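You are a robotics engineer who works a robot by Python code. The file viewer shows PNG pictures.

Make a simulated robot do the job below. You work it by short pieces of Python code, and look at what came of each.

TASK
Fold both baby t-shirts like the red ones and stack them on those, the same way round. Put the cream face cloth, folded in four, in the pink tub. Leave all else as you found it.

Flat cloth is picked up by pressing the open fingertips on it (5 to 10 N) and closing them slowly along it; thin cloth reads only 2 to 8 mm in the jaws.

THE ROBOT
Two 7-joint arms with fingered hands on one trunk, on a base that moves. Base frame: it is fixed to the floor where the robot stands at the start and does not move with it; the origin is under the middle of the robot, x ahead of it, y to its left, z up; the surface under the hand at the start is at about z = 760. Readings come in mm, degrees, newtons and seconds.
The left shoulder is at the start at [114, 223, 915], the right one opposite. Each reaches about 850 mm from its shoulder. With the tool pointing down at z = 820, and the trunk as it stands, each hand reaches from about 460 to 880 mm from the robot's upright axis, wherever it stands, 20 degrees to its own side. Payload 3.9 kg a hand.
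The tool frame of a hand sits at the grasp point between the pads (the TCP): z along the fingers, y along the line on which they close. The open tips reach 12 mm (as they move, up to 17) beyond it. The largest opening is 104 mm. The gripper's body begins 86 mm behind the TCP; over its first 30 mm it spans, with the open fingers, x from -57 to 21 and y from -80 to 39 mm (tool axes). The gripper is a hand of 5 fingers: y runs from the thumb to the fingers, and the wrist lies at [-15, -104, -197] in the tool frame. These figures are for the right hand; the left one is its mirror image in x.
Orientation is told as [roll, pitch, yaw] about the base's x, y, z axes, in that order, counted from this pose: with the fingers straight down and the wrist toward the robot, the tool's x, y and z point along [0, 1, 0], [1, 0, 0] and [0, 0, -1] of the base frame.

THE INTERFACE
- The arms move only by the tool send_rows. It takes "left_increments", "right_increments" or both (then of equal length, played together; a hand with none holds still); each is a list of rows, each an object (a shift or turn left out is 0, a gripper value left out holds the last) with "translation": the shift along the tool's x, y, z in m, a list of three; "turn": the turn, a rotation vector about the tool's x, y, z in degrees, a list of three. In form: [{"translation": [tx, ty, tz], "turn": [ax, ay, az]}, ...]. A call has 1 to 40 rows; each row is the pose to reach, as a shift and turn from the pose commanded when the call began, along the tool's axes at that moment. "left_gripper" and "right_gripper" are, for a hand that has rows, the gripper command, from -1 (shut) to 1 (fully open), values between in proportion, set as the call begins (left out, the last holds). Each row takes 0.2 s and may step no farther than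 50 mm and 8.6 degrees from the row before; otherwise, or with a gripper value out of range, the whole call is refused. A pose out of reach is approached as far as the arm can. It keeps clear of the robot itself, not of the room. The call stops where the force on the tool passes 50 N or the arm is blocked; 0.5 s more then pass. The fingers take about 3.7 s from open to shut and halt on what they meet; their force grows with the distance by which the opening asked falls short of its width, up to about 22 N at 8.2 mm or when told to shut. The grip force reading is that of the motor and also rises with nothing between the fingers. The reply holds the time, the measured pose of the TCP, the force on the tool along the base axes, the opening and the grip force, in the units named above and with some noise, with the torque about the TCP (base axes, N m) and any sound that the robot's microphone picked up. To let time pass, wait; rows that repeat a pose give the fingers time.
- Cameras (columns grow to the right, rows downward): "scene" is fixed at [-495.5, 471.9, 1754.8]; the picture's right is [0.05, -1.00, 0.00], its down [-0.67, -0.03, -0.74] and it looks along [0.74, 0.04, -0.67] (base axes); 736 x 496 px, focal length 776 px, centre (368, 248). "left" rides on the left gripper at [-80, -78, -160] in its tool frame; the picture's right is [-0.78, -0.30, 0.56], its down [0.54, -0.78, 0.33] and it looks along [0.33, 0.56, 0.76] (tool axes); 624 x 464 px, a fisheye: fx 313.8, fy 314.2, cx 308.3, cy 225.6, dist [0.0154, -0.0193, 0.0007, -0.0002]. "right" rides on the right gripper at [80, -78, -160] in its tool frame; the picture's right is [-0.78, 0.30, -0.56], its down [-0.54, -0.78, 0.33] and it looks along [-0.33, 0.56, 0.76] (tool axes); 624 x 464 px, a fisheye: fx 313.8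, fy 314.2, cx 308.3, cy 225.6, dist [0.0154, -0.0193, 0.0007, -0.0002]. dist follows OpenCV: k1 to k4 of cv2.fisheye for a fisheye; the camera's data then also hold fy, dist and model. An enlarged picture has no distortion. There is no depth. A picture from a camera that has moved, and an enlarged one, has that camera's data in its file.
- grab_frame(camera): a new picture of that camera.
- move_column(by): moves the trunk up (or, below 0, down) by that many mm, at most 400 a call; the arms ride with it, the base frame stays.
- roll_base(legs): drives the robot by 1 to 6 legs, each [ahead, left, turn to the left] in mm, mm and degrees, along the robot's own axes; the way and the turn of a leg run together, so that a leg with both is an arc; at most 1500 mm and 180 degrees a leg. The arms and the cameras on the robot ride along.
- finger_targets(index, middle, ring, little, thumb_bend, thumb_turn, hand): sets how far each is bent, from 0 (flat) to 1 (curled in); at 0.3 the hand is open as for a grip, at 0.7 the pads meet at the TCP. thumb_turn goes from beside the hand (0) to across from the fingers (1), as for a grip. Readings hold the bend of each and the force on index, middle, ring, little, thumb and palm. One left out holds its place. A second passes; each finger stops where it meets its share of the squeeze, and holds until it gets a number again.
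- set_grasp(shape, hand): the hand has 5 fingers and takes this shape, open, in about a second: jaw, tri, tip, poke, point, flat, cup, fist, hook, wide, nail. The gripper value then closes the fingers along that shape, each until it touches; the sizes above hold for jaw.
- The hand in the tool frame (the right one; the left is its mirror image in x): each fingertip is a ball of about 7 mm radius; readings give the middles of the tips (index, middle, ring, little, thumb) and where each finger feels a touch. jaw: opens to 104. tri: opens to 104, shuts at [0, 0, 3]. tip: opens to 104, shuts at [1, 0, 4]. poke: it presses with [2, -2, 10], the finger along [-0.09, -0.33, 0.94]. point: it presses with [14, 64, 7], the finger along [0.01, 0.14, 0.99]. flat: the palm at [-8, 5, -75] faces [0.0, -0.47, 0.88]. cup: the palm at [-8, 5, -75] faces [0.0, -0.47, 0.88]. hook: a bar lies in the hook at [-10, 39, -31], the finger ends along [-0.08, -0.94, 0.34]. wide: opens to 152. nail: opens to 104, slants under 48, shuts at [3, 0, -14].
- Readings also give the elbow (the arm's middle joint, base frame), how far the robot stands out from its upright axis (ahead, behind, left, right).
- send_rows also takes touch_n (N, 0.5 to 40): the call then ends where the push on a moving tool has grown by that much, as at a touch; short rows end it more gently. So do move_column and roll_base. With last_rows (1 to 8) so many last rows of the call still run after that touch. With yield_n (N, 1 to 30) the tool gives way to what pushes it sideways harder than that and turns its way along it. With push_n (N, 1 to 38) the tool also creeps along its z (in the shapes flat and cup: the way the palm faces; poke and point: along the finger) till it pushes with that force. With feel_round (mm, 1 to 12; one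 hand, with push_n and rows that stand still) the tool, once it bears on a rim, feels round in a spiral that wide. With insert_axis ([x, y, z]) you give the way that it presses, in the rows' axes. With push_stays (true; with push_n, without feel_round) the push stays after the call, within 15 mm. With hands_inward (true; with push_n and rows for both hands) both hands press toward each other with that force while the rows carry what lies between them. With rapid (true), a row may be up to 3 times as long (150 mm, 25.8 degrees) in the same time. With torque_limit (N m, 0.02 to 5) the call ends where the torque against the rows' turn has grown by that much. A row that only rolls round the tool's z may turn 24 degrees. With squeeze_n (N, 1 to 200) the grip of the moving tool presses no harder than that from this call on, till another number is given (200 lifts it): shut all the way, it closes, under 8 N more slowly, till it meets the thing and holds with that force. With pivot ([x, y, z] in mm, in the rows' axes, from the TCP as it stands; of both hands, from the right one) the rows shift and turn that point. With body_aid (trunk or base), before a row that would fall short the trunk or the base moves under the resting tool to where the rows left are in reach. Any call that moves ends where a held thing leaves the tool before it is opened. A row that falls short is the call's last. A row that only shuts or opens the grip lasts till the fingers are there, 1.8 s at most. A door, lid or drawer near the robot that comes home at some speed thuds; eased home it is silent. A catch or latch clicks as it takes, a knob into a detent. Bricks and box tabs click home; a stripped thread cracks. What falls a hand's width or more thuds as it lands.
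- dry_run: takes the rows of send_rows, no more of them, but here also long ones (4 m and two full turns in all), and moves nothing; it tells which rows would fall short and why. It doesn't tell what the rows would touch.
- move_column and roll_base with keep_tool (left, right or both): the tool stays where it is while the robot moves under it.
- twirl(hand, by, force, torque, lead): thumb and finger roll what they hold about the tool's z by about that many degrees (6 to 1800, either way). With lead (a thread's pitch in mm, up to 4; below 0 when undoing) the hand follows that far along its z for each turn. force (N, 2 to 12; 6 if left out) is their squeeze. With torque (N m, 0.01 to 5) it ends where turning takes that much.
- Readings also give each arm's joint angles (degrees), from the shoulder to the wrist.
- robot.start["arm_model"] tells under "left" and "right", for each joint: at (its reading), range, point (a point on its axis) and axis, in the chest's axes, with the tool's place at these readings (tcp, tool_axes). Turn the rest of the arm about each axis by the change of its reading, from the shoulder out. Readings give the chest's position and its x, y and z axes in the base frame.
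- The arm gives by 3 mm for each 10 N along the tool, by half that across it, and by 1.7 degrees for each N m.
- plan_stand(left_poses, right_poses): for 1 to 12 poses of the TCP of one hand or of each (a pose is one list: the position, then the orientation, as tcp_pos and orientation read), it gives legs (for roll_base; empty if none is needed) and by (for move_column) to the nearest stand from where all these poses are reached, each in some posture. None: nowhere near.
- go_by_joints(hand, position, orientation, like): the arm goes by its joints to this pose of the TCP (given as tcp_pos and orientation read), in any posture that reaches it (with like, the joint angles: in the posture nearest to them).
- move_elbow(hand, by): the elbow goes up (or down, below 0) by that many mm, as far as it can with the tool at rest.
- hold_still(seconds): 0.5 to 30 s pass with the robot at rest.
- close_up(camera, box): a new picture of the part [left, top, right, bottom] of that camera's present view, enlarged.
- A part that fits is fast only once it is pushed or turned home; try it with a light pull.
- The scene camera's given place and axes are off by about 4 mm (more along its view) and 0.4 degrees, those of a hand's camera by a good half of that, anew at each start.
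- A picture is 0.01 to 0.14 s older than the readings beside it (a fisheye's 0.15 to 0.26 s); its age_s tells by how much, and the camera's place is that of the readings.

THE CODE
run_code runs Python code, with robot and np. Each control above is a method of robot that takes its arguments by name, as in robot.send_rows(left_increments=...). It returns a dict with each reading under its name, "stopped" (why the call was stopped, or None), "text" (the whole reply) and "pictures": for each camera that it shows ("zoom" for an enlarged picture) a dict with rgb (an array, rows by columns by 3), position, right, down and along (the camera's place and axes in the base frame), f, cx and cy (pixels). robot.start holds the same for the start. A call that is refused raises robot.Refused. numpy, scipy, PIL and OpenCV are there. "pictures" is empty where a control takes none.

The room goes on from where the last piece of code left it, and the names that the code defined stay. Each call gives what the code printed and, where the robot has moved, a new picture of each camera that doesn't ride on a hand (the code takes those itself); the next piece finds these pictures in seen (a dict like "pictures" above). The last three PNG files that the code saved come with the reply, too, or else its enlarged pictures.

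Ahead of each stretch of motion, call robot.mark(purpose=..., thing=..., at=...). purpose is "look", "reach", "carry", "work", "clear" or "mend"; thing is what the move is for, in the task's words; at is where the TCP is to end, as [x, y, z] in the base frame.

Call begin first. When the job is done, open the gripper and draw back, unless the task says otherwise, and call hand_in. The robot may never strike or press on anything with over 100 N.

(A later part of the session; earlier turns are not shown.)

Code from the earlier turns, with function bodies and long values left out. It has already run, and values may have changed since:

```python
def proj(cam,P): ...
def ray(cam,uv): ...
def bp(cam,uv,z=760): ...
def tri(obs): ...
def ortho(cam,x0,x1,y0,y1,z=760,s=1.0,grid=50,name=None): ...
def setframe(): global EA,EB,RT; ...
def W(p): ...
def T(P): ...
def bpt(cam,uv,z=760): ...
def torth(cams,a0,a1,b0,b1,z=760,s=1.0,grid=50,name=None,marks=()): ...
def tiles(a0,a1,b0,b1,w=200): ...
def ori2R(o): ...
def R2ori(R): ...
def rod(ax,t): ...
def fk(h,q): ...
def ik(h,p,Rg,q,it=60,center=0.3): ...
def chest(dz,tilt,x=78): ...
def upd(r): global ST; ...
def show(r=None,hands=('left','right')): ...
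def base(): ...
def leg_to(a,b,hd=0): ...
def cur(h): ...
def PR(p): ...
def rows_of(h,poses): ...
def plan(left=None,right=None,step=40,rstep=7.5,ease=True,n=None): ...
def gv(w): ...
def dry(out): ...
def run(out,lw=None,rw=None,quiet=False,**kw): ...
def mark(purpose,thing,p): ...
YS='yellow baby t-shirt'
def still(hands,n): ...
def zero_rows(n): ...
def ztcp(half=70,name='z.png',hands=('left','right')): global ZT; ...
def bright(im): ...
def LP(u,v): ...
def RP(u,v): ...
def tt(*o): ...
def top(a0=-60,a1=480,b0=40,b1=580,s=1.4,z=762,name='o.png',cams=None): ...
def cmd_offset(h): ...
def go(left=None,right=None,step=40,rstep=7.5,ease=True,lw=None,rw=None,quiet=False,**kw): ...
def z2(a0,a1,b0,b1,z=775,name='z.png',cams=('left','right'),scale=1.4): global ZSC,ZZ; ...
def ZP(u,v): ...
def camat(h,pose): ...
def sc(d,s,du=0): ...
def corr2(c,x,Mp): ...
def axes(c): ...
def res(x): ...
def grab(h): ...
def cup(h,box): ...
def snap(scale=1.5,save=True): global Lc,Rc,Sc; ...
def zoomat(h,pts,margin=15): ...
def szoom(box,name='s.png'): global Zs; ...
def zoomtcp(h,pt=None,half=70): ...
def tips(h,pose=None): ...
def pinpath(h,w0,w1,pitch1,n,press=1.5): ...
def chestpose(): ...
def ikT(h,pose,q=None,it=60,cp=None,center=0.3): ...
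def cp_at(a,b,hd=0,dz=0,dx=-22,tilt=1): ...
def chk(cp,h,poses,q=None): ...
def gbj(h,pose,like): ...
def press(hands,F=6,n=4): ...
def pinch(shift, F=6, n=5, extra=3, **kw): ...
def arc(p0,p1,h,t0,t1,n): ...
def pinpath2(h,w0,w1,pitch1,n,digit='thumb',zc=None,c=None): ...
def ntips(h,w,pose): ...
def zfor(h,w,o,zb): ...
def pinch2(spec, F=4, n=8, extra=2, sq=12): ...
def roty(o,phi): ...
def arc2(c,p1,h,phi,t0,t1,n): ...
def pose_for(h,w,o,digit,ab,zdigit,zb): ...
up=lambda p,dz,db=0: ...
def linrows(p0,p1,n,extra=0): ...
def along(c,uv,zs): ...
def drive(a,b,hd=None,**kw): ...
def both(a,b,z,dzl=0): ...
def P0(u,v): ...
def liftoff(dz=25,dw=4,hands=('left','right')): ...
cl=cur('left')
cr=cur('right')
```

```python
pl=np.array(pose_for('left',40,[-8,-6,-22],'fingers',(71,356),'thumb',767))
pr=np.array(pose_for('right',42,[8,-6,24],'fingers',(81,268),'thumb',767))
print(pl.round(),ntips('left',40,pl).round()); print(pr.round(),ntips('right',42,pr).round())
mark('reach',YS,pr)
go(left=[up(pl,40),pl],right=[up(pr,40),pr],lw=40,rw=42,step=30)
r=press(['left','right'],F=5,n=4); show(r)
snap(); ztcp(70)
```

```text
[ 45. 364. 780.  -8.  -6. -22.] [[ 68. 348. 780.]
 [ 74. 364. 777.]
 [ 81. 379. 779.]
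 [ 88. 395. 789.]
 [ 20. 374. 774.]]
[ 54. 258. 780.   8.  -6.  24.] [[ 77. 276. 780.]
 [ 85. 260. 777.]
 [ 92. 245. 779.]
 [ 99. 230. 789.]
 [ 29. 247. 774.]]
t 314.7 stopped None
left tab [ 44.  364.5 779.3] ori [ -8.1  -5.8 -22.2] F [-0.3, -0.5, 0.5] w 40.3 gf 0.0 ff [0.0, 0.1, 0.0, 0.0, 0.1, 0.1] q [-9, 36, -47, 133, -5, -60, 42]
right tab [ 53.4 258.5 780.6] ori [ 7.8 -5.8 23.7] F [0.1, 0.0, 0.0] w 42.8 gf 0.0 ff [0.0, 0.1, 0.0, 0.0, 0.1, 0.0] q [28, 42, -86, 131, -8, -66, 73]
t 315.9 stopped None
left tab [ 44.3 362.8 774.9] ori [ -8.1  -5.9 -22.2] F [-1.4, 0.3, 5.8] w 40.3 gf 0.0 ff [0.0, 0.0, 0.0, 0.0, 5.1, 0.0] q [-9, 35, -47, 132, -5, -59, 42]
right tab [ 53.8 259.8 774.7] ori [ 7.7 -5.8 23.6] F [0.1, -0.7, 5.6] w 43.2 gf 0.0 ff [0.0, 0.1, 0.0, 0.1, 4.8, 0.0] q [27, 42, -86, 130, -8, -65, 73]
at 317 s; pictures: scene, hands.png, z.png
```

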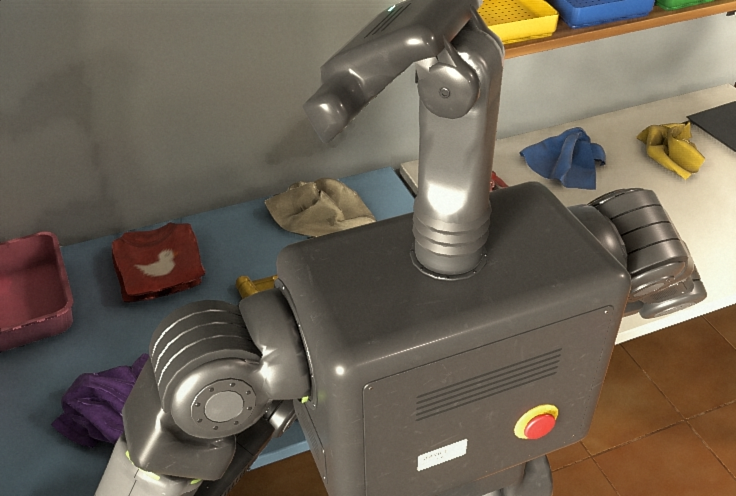

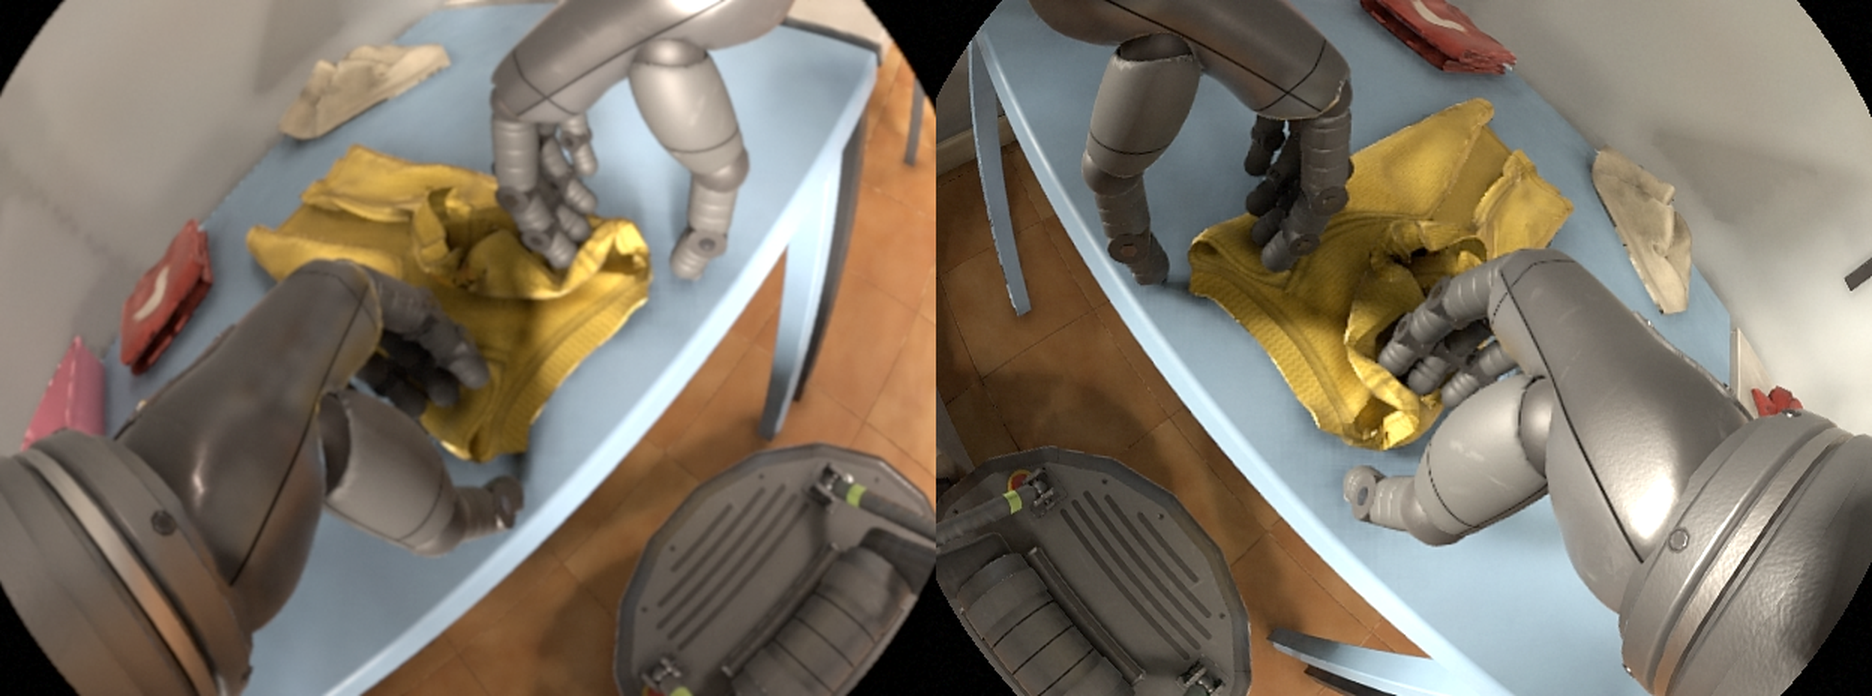

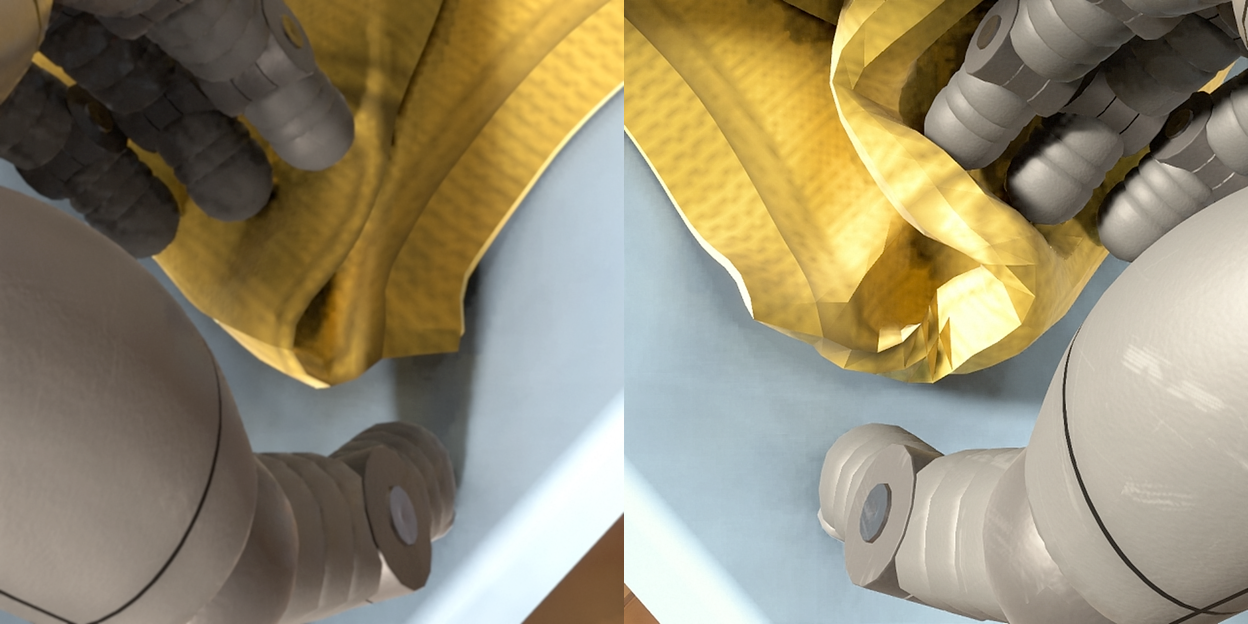

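```python
r=pinch2({'left':('fingers',-10),'right':('fingers',-10)},F=4,n=8,extra=2,sq=14)
snap(); ztcp(60)
```

```text
t 319.0 stopped None
left tab [ 67.2 353.8 775.6] ori [ -7.9 -10.1 -22.2] F [-0.8, -1.1, 2.8] w 0.0 gf 14.1 ff [0.1, 0.0, 0.1, 0.0, 0.0, 0.0] q [-8, 34, -47, 129, -7, -55, 42]
right tab [ 77.  270.5 777. ] ori [  7.8 -10.2  23.9] F [-0.4, -0.9, 3.1] w 0.0 gf 13.9 ff [0.1, 0.0, 0.1, 0.1, 0.0, 0.1] q [27, 41, -84, 127, -12, -62, 74]
at 319 s; pictures: scene, hands.png, z.png
```

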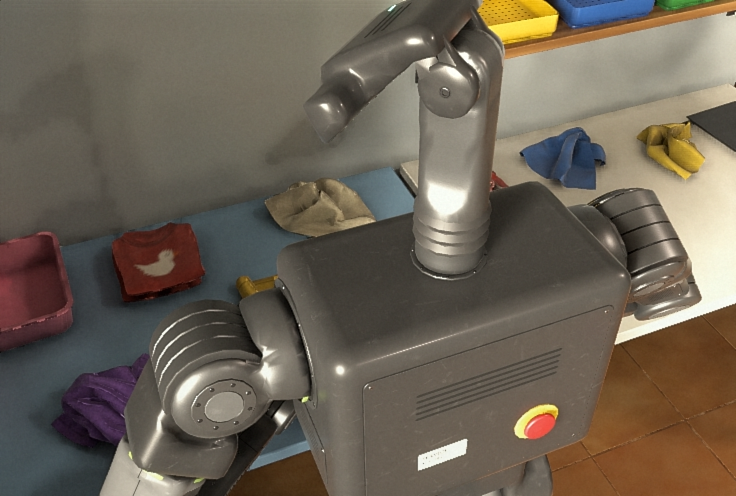

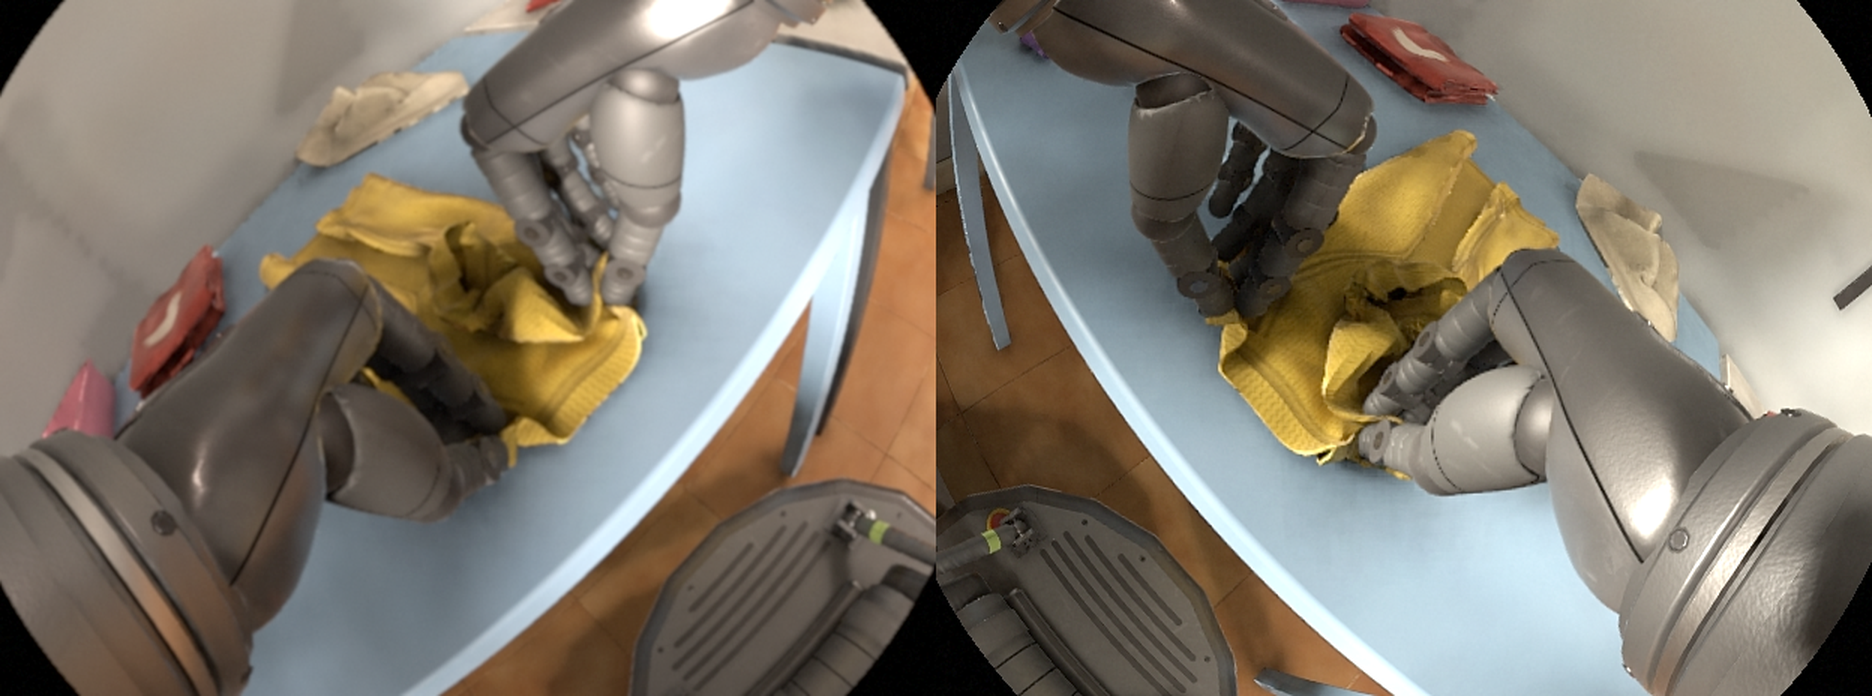

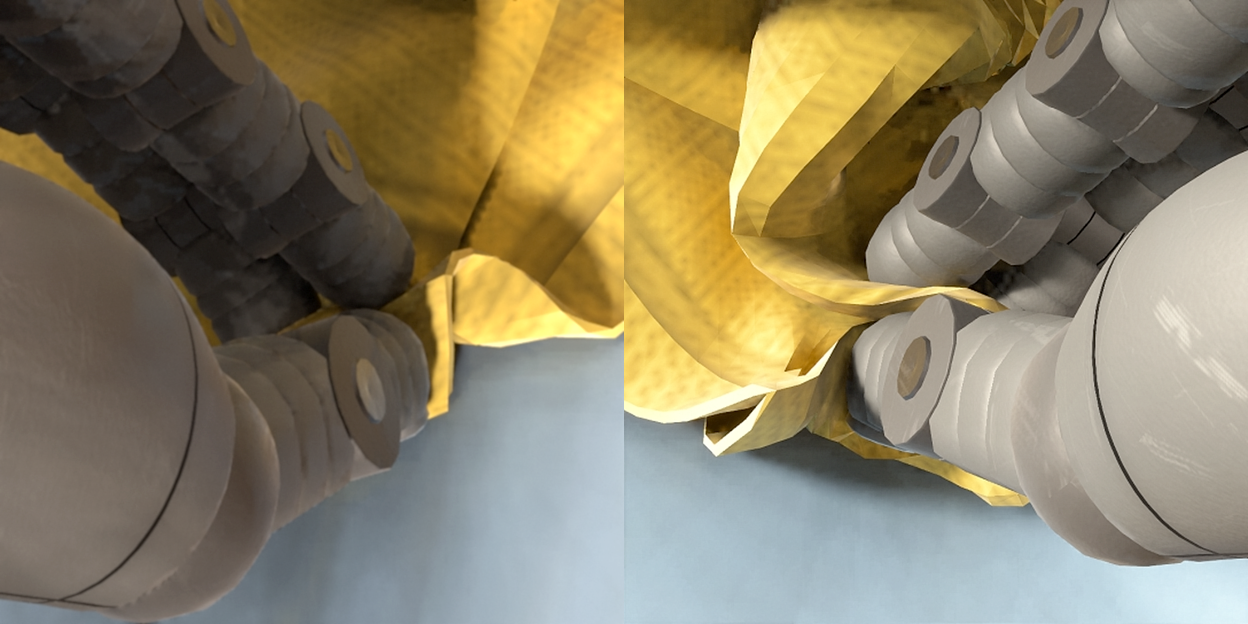

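```python
cl=cur('left'); cr=cur('right')
el=[322,389,800]; er=[321,287,800]
mark('work',YS,er)
print(dry(plan(left=arc2(cl,el,108,46,0,1,12),right=arc2(cr,er,104,46,0,1,12))))
go(left=arc2(cl,el,108,46,0,0.45,6),right=arc2(cr,er,104,46,0,0.45,6),step=30)
snap()
```

```text
every row is in reach
left fingertips at the last pose, as now bent (base frame): [[471.0, 726.0, 796.0], [468.0, 741.0, 791.0], [463.0, 758.0, 788.0], [467.0, 777.0, 791.0], [459.0, 732.0, 802.0]]
right fingertips at the last pose, as now bent (base frame): [[509.0, 644.0, 794.0], [517.0, 632.0, 788.0], [526.0, 617.0, 787.0], [544.0, 608.0, 790.0], [504.0, 632.0, 800.0]]
t 321.8 stopped None
left tab [174.8 369.9 892. ] ori [-15.8   8.9 -22.1] F [-0.3, -1.0, 0.1] w 0.0 gf 14.4 ff [0.0, 0.0, 0.0, 0.0, 0.1, 0.0] q [26, 27, -34, 122, 40, -90, 35]
right tab [180.8 276.5 887.6] ori [16.2  8.7 23.7] F [0.1, 0.2, 0.1] w 0.0 gf 13.6 ff [0.1, 0.0, 0.1, 0.0, 0.0, 0.0] q [54, 36, -70, 117, 48, -71, 58]
at 322 s; pictures: scene, hands.png
```

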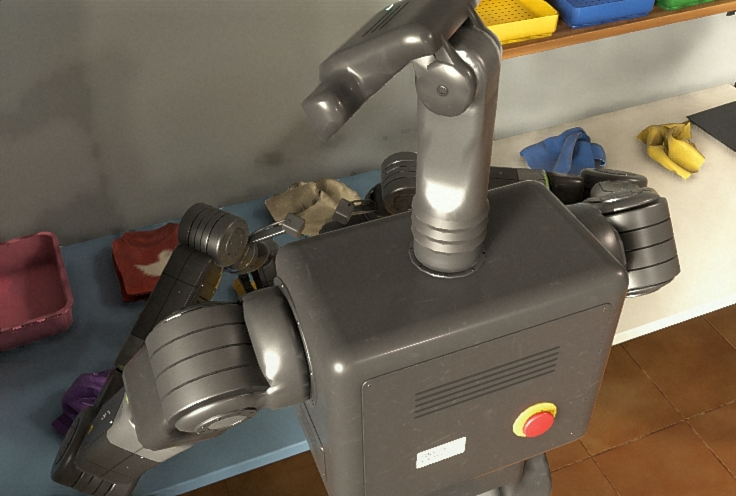

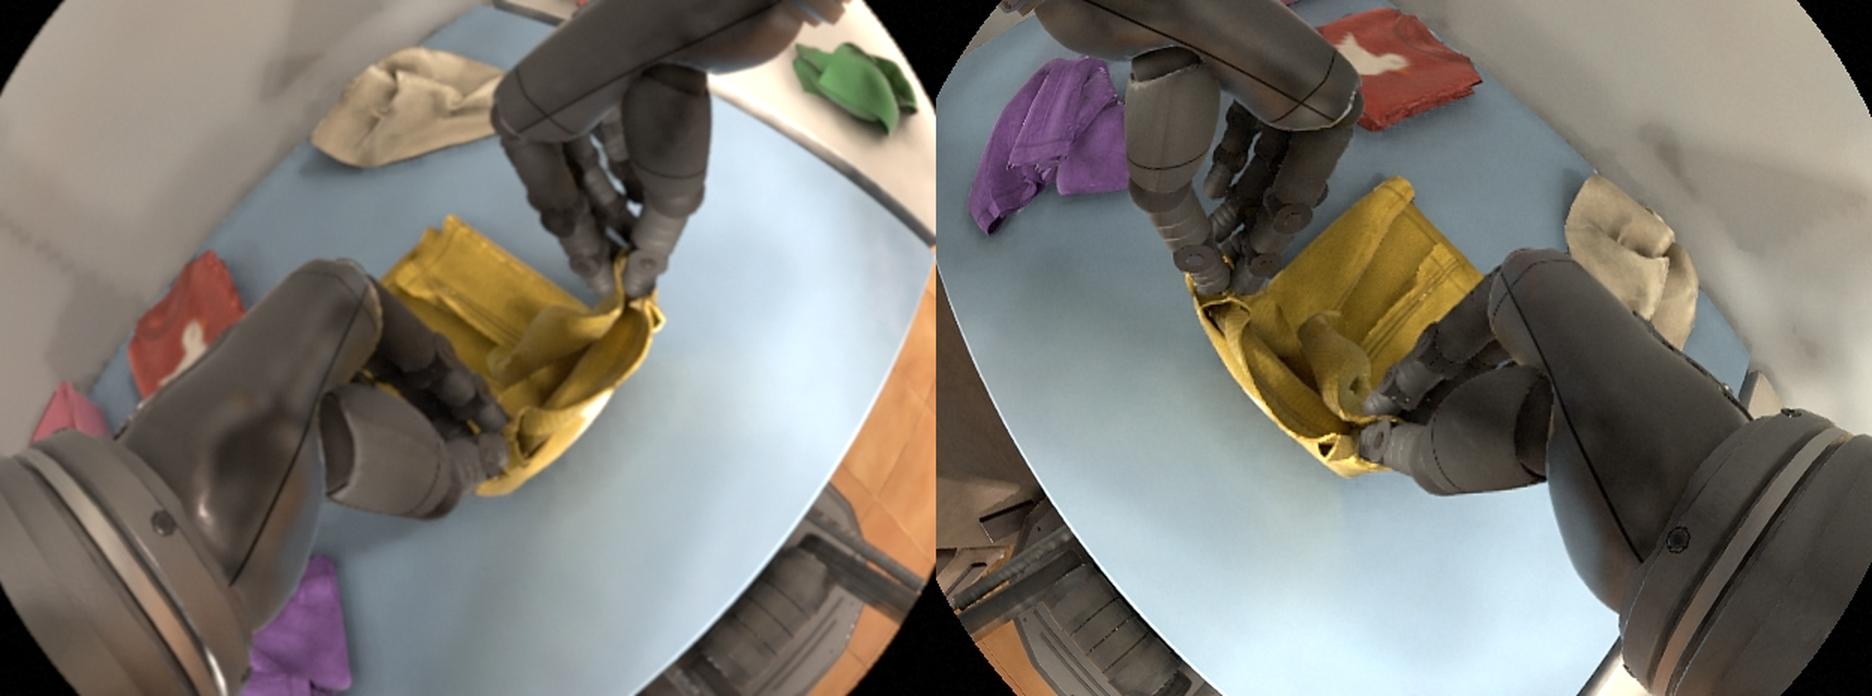

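```python
el=[322,395,800]; er=[321,281,800]
go(left=arc2(cl,el,108,46,0.45,0.92,6),right=arc2(cr,er,104,46,0.45,0.92,6),step=30)
snap(); top(a0=100,a1=440,b0=200,b1=480,s=2.6,z=778)
```

```text
t 325.4 stopped None
left tab [318.5 394.3 825.6] ori [-24.9  29.1 -25.2] F [0.1, -1.4, 0.3] w 0.0 gf 14.3 ff [0.0, 0.1, 0.0, 0.0, 0.0, 0.0] q [50, 13, -35, 60, 54, -88, 11]
right tab [316.9 281.1 825.3] ori [25.6 28.6 26.9] F [-0.2, 0.5, 0.1] w 0.0 gf 14.1 ff [0.0, 0.0, 0.0, 0.0, 0.1, 0.0] q [62, 13, -66, 55, 76, -73, 21]
at 325 s; pictures: scene, hands.png, o.png
```

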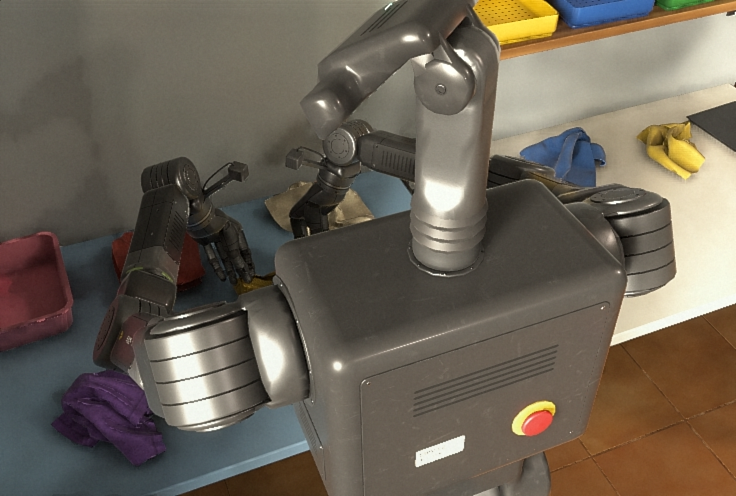

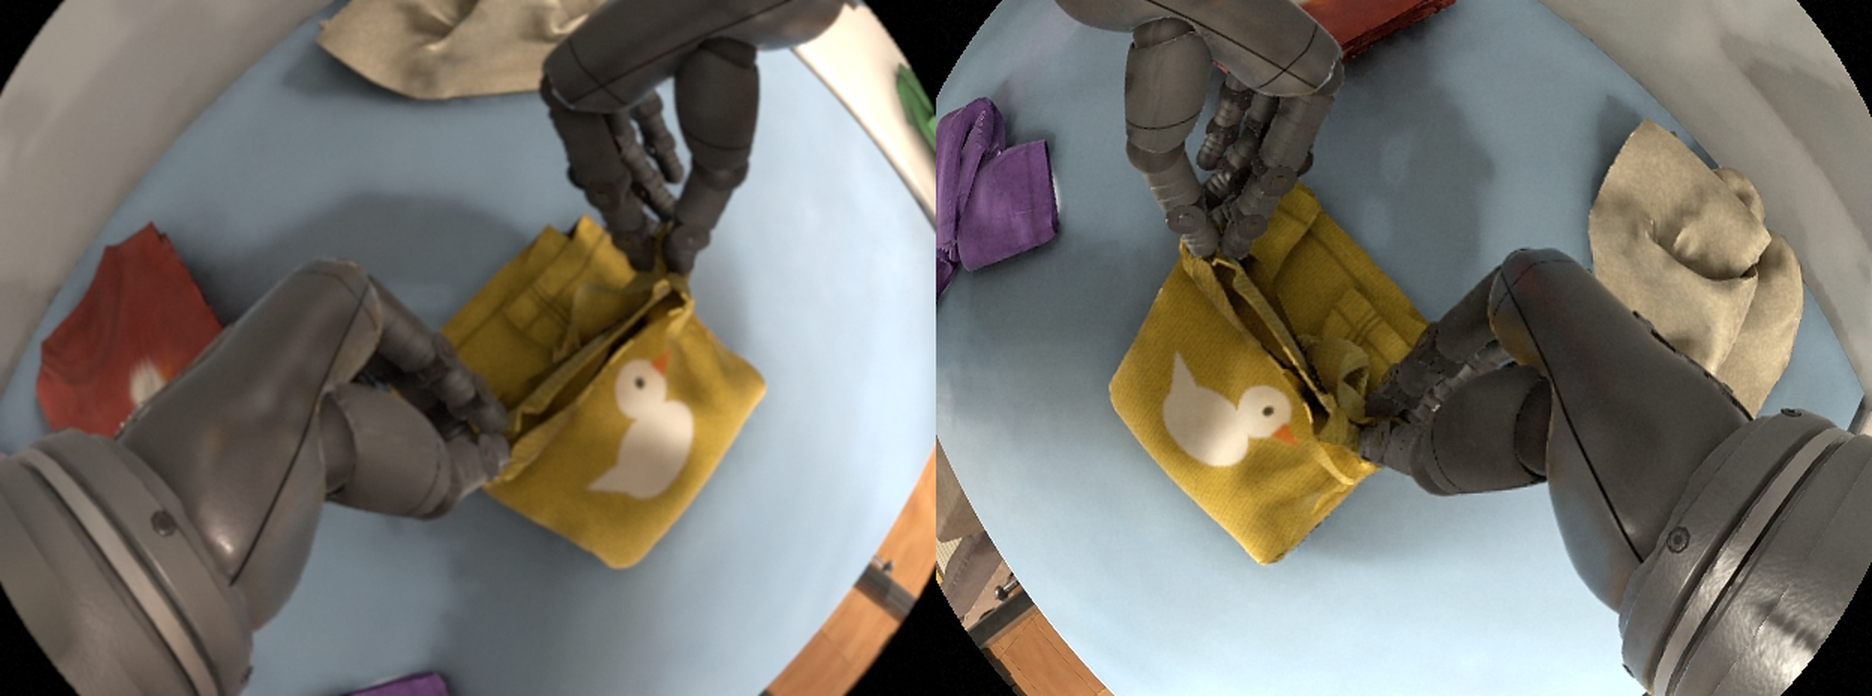

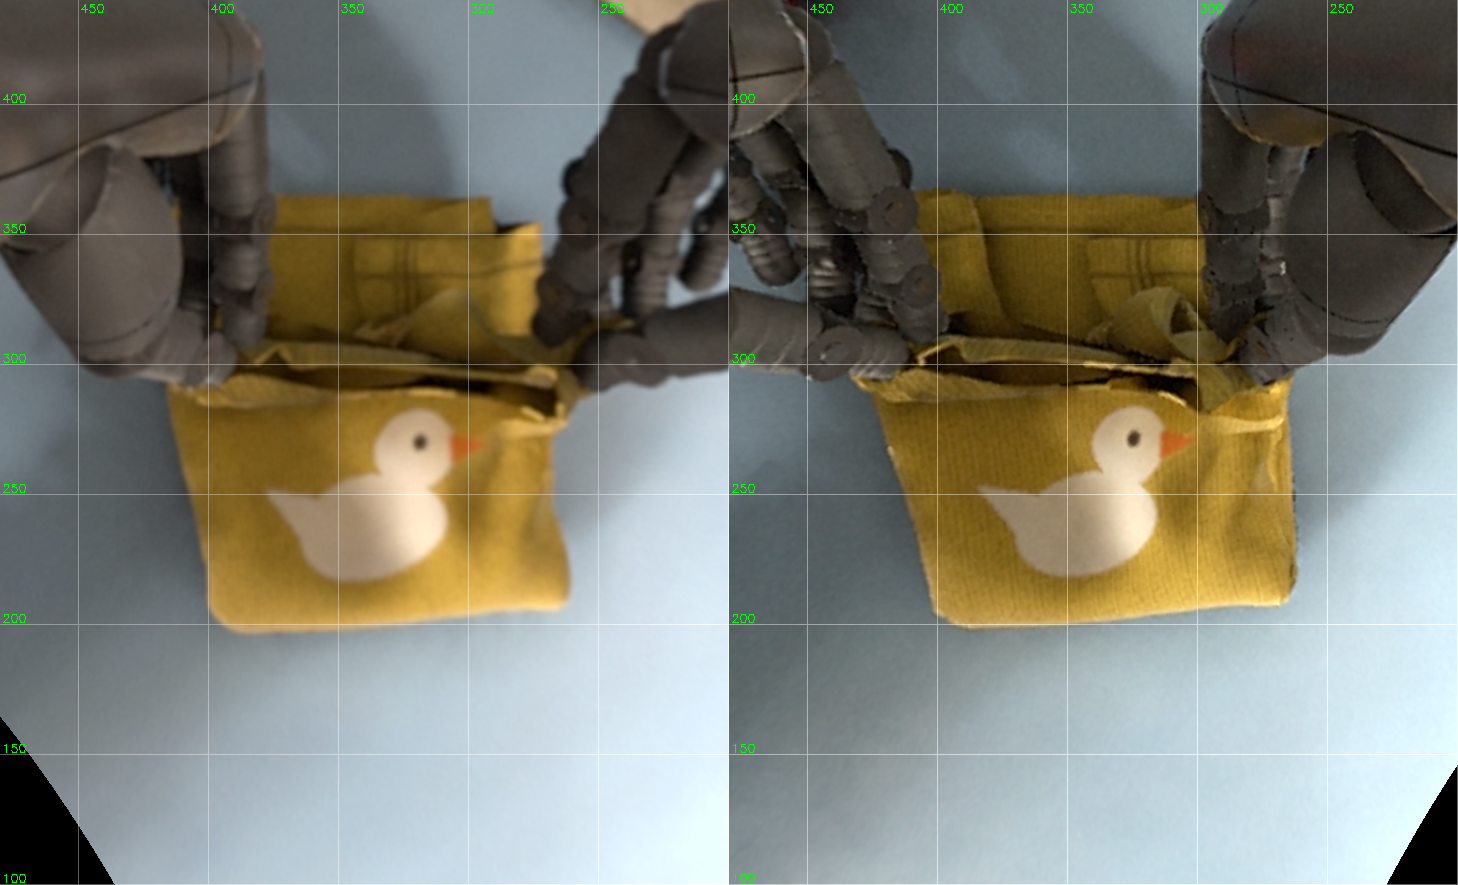

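```python
el=np.r_[326,396,800,roty(cl[3:],46)]; er=np.r_[329,283,800,roty(cr[3:],46)]
go(left=[el],right=[er],step=12,quiet=True)
a=cur('left'); b=cur('right')
mark('clear',YS,b+np.r_[30,-10,50,0,0,0])
run({'left':np.vstack([linrows(a,a+np.r_[24,2,4,0,0,0],4),a+np.r_[32,6,22,0,0,0],a+np.r_[34,10,50,0,0,0]]),
     'right':np.vstack([linrows(b,b+np.r_[24,-2,4,0,0,0],4),b+np.r_[32,-6,22,0,0,0],b+np.r_[34,-10,50,0,0,0]])},lw=26,rw=26)
mark('reach',YS,[210,280,800])
go(left=[[260,420,900,-12,5,-24]],right=[[260,255,900,12,5,24]],lw=50,rw=50)
snap(); top(a0=140,a1=440,b0=200,b1=480,s=2.6,z=778)
```

```text
t 328.9 stopped None
left tab [359.5 405.4 850. ] ori [-26.4  32.3 -26. ] F [0.0, -0.9, 0.2] w 25.2 gf 0.0 ff [0.0, 0.0, 0.0, 0.1, 0.0, 0.1] q [62, 8, -34, 37, 55, -88, 2]
right tab [363.7 272.8 850.7] ori [28.  31.3 28.1] F [0.1, 0.1, -0.1] w 27.0 gf 0.0 ff [0.0, 0.0, 0.1, 0.1, 0.0, 0.0] q [71, 1, -64, 25, 83, -77, 5]
t 331.3 stopped None
left tab [259.8 420.  900.5] ori [-12.3   5.1 -23.9] F [0.0, -0.6, 0.2] w 48.6 gf 0.1 ff [0.1, 0.1, 0.0, 0.0, 0.1, 0.0] q [34, 30, -31, 108, 46, -84, 22]
right tab [259.8 255.3 900.2] ori [12.1  5.5 23.6] F [0.2, 0.1, -0.2] w 49.0 gf 0.1 ff [0.1, 0.0, 0.0, 0.1, 0.0, 0.0] q [60, 35, -70, 106, 52, -67, 48]
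at 331 s; pictures: scene, hands.png, o.png
```

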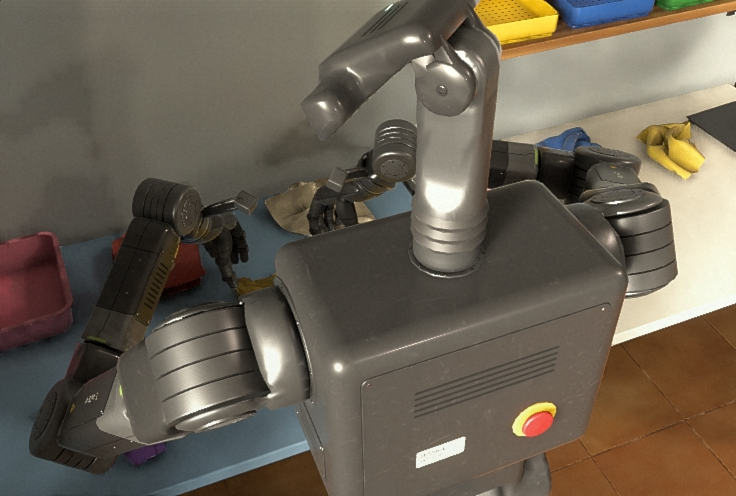

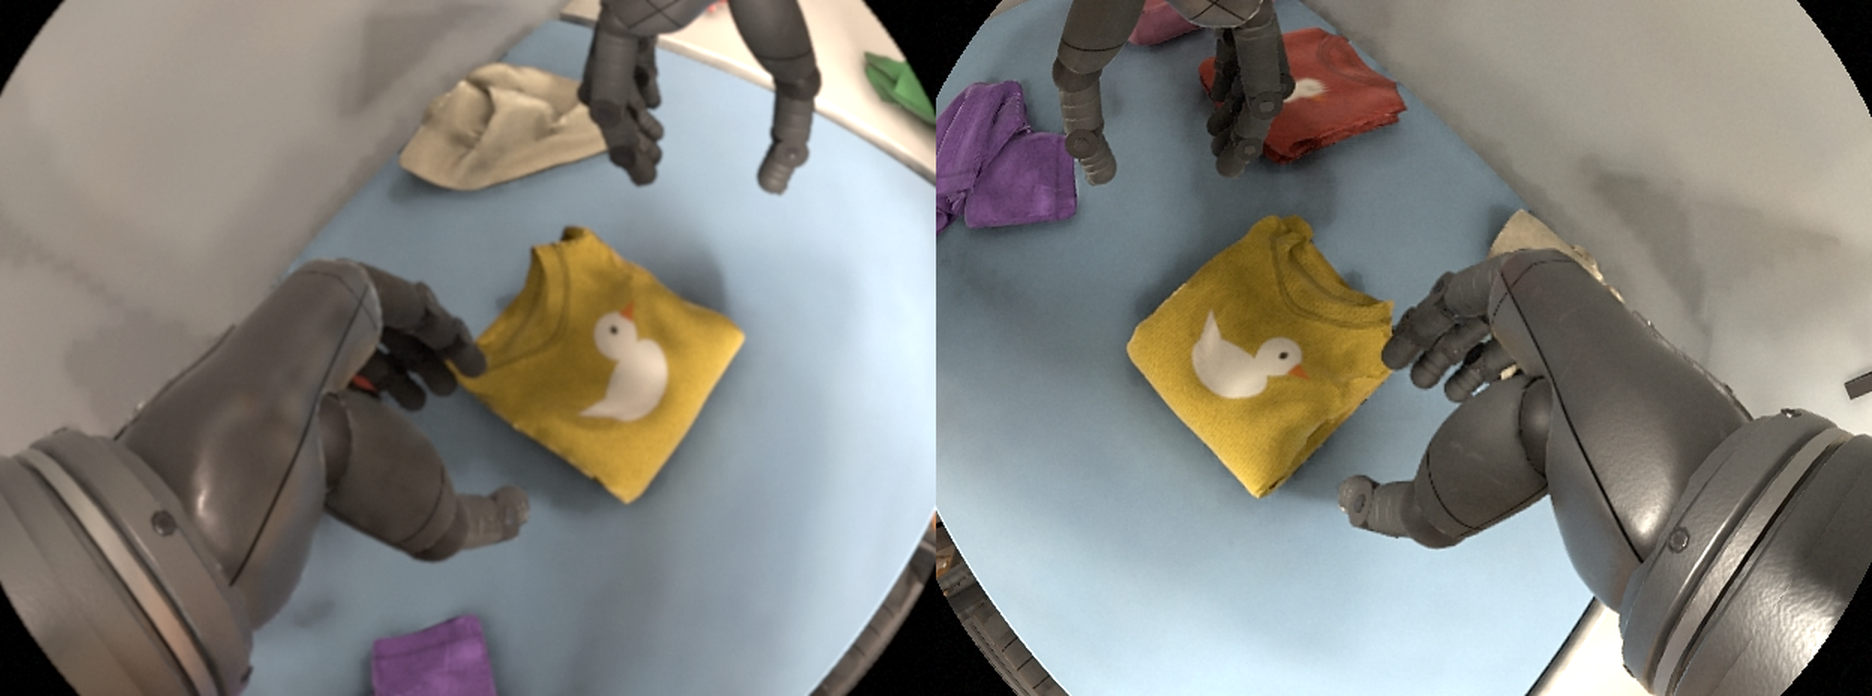

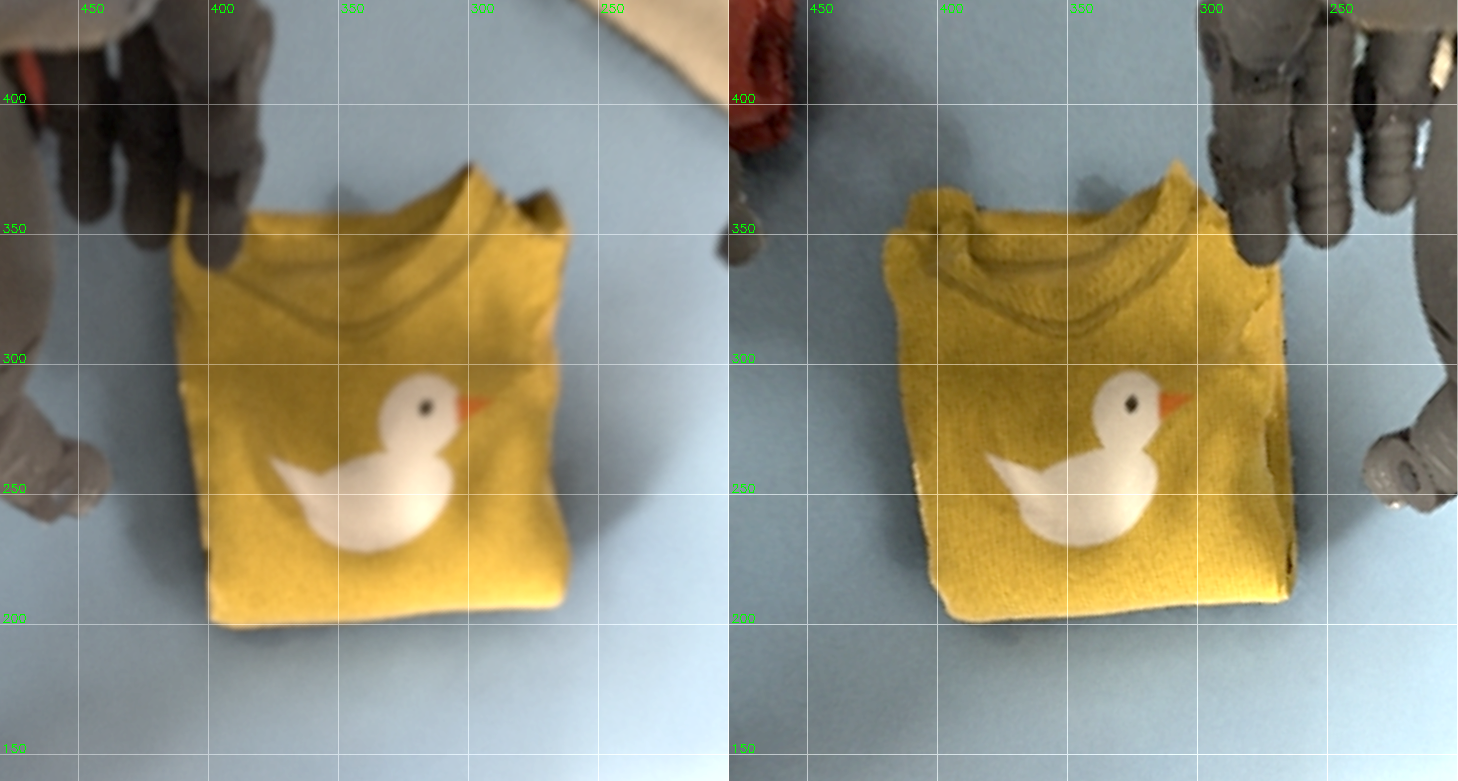

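```python
tt(LP(613,330),RP(1283,355)); tt(LP(580,416),RP(1211,309)); tt(LP(632,301),RP(1309,378))
for st in [(-200.7,299.5,0),(-140,315,2),(-92,328,3)]:
    print(st); cp=cp_at(*st)
    chk(cp,'left',[[560,575,985,-8,-35,-20],[400,575,825,-8,-35,-20]]); chk(cp,'right',[[560,480,985,8,-35,22],[400,480,825,8,-35,22]])
print(dry(plan(left=[[400,520,990,-8,-35,-20],[560,575,985],[400,575,825]],right=[[400,425,990,8,-35,22],[560,480,985],[400,480,825]])))
```

```text
[278. 322. 796.] [0.7 0.7]
[261. 377. 788.] [1.9 1.9]
[280. 300. 801.] [1. 1.]
(-200.7, 299.5, 0)
  left [560, 575, 985, -8, -35, -20] [64, 27, -36, 38, 97, -35, -51] e0 m36 elbow [88, 657, 1086]
  left [400, 575, 825, -8, -35, -20] [23, 37, -24, 74, 97, -21, -52] e0 m60 elbow [-68, 712, 968]
  right [560, 480, 985, 8, -35, 22] [81, -23, -132, 9, 79, -3, 56] e27 m0 elbow [105, 217, 1146]
  right [400, 480, 825, 8, -35, 22] [28, -23, -14, 54, 164, 16, 172] e89 m0 elbow [-30, 208, 949]
(-140, 315, 2)
  left [560, 575, 985, -8, -35, -20] [57, 37, -47, 64, 88, -26, -26] e0 m60 elbow [92, 733, 1068]
  left [400, 575, 825, -8, -35, -20] [32, 54, -58, 88, 78, 3, -12] e0 m56 elbow [-26, 797, 1037]
  right [560, 480, 985, 8, -35, 22] [64, -7, -57, 48, 9, -29, 46] e0 m16 elbow [175, 158, 1070]
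  right [400, 480, 825, 8, -35, 22] [33, 0, -61, 74, -28, -35, 68] e0 m23 elbow [68, 114, 936]
(-92, 328, 3)
  left [560, 575, 985, -8, -35, -20] [53, 44, -51, 79, 75, -23, -6] e0 m65 elbow [103, 778, 1068]
  left [400, 575, 825, -8, -35, -20] [14, 51, -39, 97, 44, -5, 12] e0 m47 elbow [-37, 801, 1003]
  right [560, 480, 985, 8, -35, 22] [56, 1, -55, 69, 3, -40, 48] e0 m24 elbow [210, 133, 1028]
  right [400, 480, 825, 8, -35, 22] [27, 5, -61, 86, -31, -40, 66] e0 m28 elbow [88, 102, 916]
right hand would fall short: row 15, 16, 17, 18, 19, 20, 21 (row 15: the arm is stretched; short by 13.0 mm and 0.0 degrees; the last pose is in reach with the trunk moved by -100.0 mm; with body_aid the robot looks for a place from which the rows are in reach)
left fingertips at the last pose, as now bent (base frame): [[491.0, 930.0, 841.0], [491.0, 947.0, 839.0], [490.0, 963.0, 840.0], [484.0, 980.0, 850.0], [438.0, 932.0, 804.0]]
right fingertips at the last pose, as now bent (base frame): [[516.0, 872.0, 842.0], [529.0, 862.0, 840.0], [542.0, 850.0, 842.0], [550.0, 835.0, 850.0], [484.0, 829.0, 804.0]]
at 331 s; pictures: scene
```

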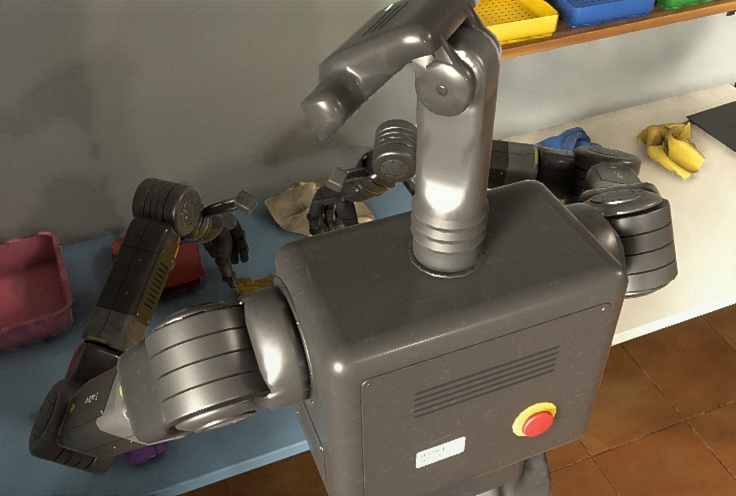

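```python
pl=np.array(pose_for('left',52,[-8,-9,-19],'fingers',(246,371),'thumb',768))
pr=np.array(pose_for('right',52,[8,-9,23],'fingers',(252,293),'thumb',768))
print(pl.round(),ntips('left',52,pl).round()); print(pr.round(),ntips('right',52,pr).round())
# end of pinch, for the reach check
eL=pinpath2('left',52,-9,-28,2,digit='fingers',c=pl)[-1]; eR=pinpath2('right',52,-9,-28,2,digit='fingers',c=pr)[-1]
print(eL.round(),eR.round(),dry(plan(left=[up(pl,40),pl,eL],right=[up(pr,40),pr,eR]))[:300])
mark('reach',YS,pr)
go(left=[up(pl,45),pl],right=[up(pr,45),pr],lw=52,rw=52,step=30)
r=press(['left','right'],F=6,n=4); show(r)
snap(); ztcp(70)
```

```text
[214. 380. 783.  -8.  -9. -19.] [[243. 363. 785.]
 [249. 379. 783.]
 [255. 395. 784.]
 [260. 411. 794.]
 [183. 390. 775.]]
[221. 282. 783.   8.  -9.  23.] [[249. 301. 785.]
 [255. 285. 783.]
 [263. 270. 784.]
 [269. 254. 794.]
 [190. 269. 775.]]
[241. 371. 787.  -8. -28. -19.] [247. 293. 787.   8. -28.  23.] every row is in reach
left fingertips at the last pose, as now bent (base frame): [[433.0, 679.0, 799.0], [433.0, 696.0, 797.0], [431.0, 712.0, 797.0], [426.0, 729.0, 808.0], [376.0, 679.0, 768.0]]
right fingertips at the last pose, as now bent (base frame): [[456.0, 640.0, 799.0], [469.0, 630.0, 79
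t 333.7 stopped None
left tab [214.7 380.6 783.5] ori [ -7.9  -9.1 -19. ] F [-0.5, -0.8, 0.4] w 50.8 gf 0.1 ff [0.0, 0.0, 0.0, 0.0, 0.0, 0.0] q [10, 28, -37, 112, 14, -56, 29]
right tab [221.  282.  782.8] ori [ 8.  -9.2 23.2] F [0.1, 0.0, 0.6] w 51.1 gf 0.0 ff [0.0, 0.0, 0.0, 0.0, 0.0, 0.1] q [41, 33, -77, 107, 11, -52, 62]
t 335.1 stopped None
left tab [215.9 379.6 777.5] ori [ -7.8  -9.2 -19. ] F [-1.0, -0.5, 3.2] w 51.1 gf 0.0 ff [0.0, 0.1, 0.0, 0.1, 1.7, 0.0] q [10, 27, -38, 111, 14, -55, 29]
right tab [221.9 283.3 777.5] ori [ 8.  -9.3 23.2] F [-0.2, -0.6, 3.5] w 51.1 gf 0.0 ff [0.1, 0.0, 0.0, 0.0, 1.9, 0.0] q [40, 33, -77, 106, 10, -51, 62]
at 335 s; pictures: scene, hands.png, z.png
```

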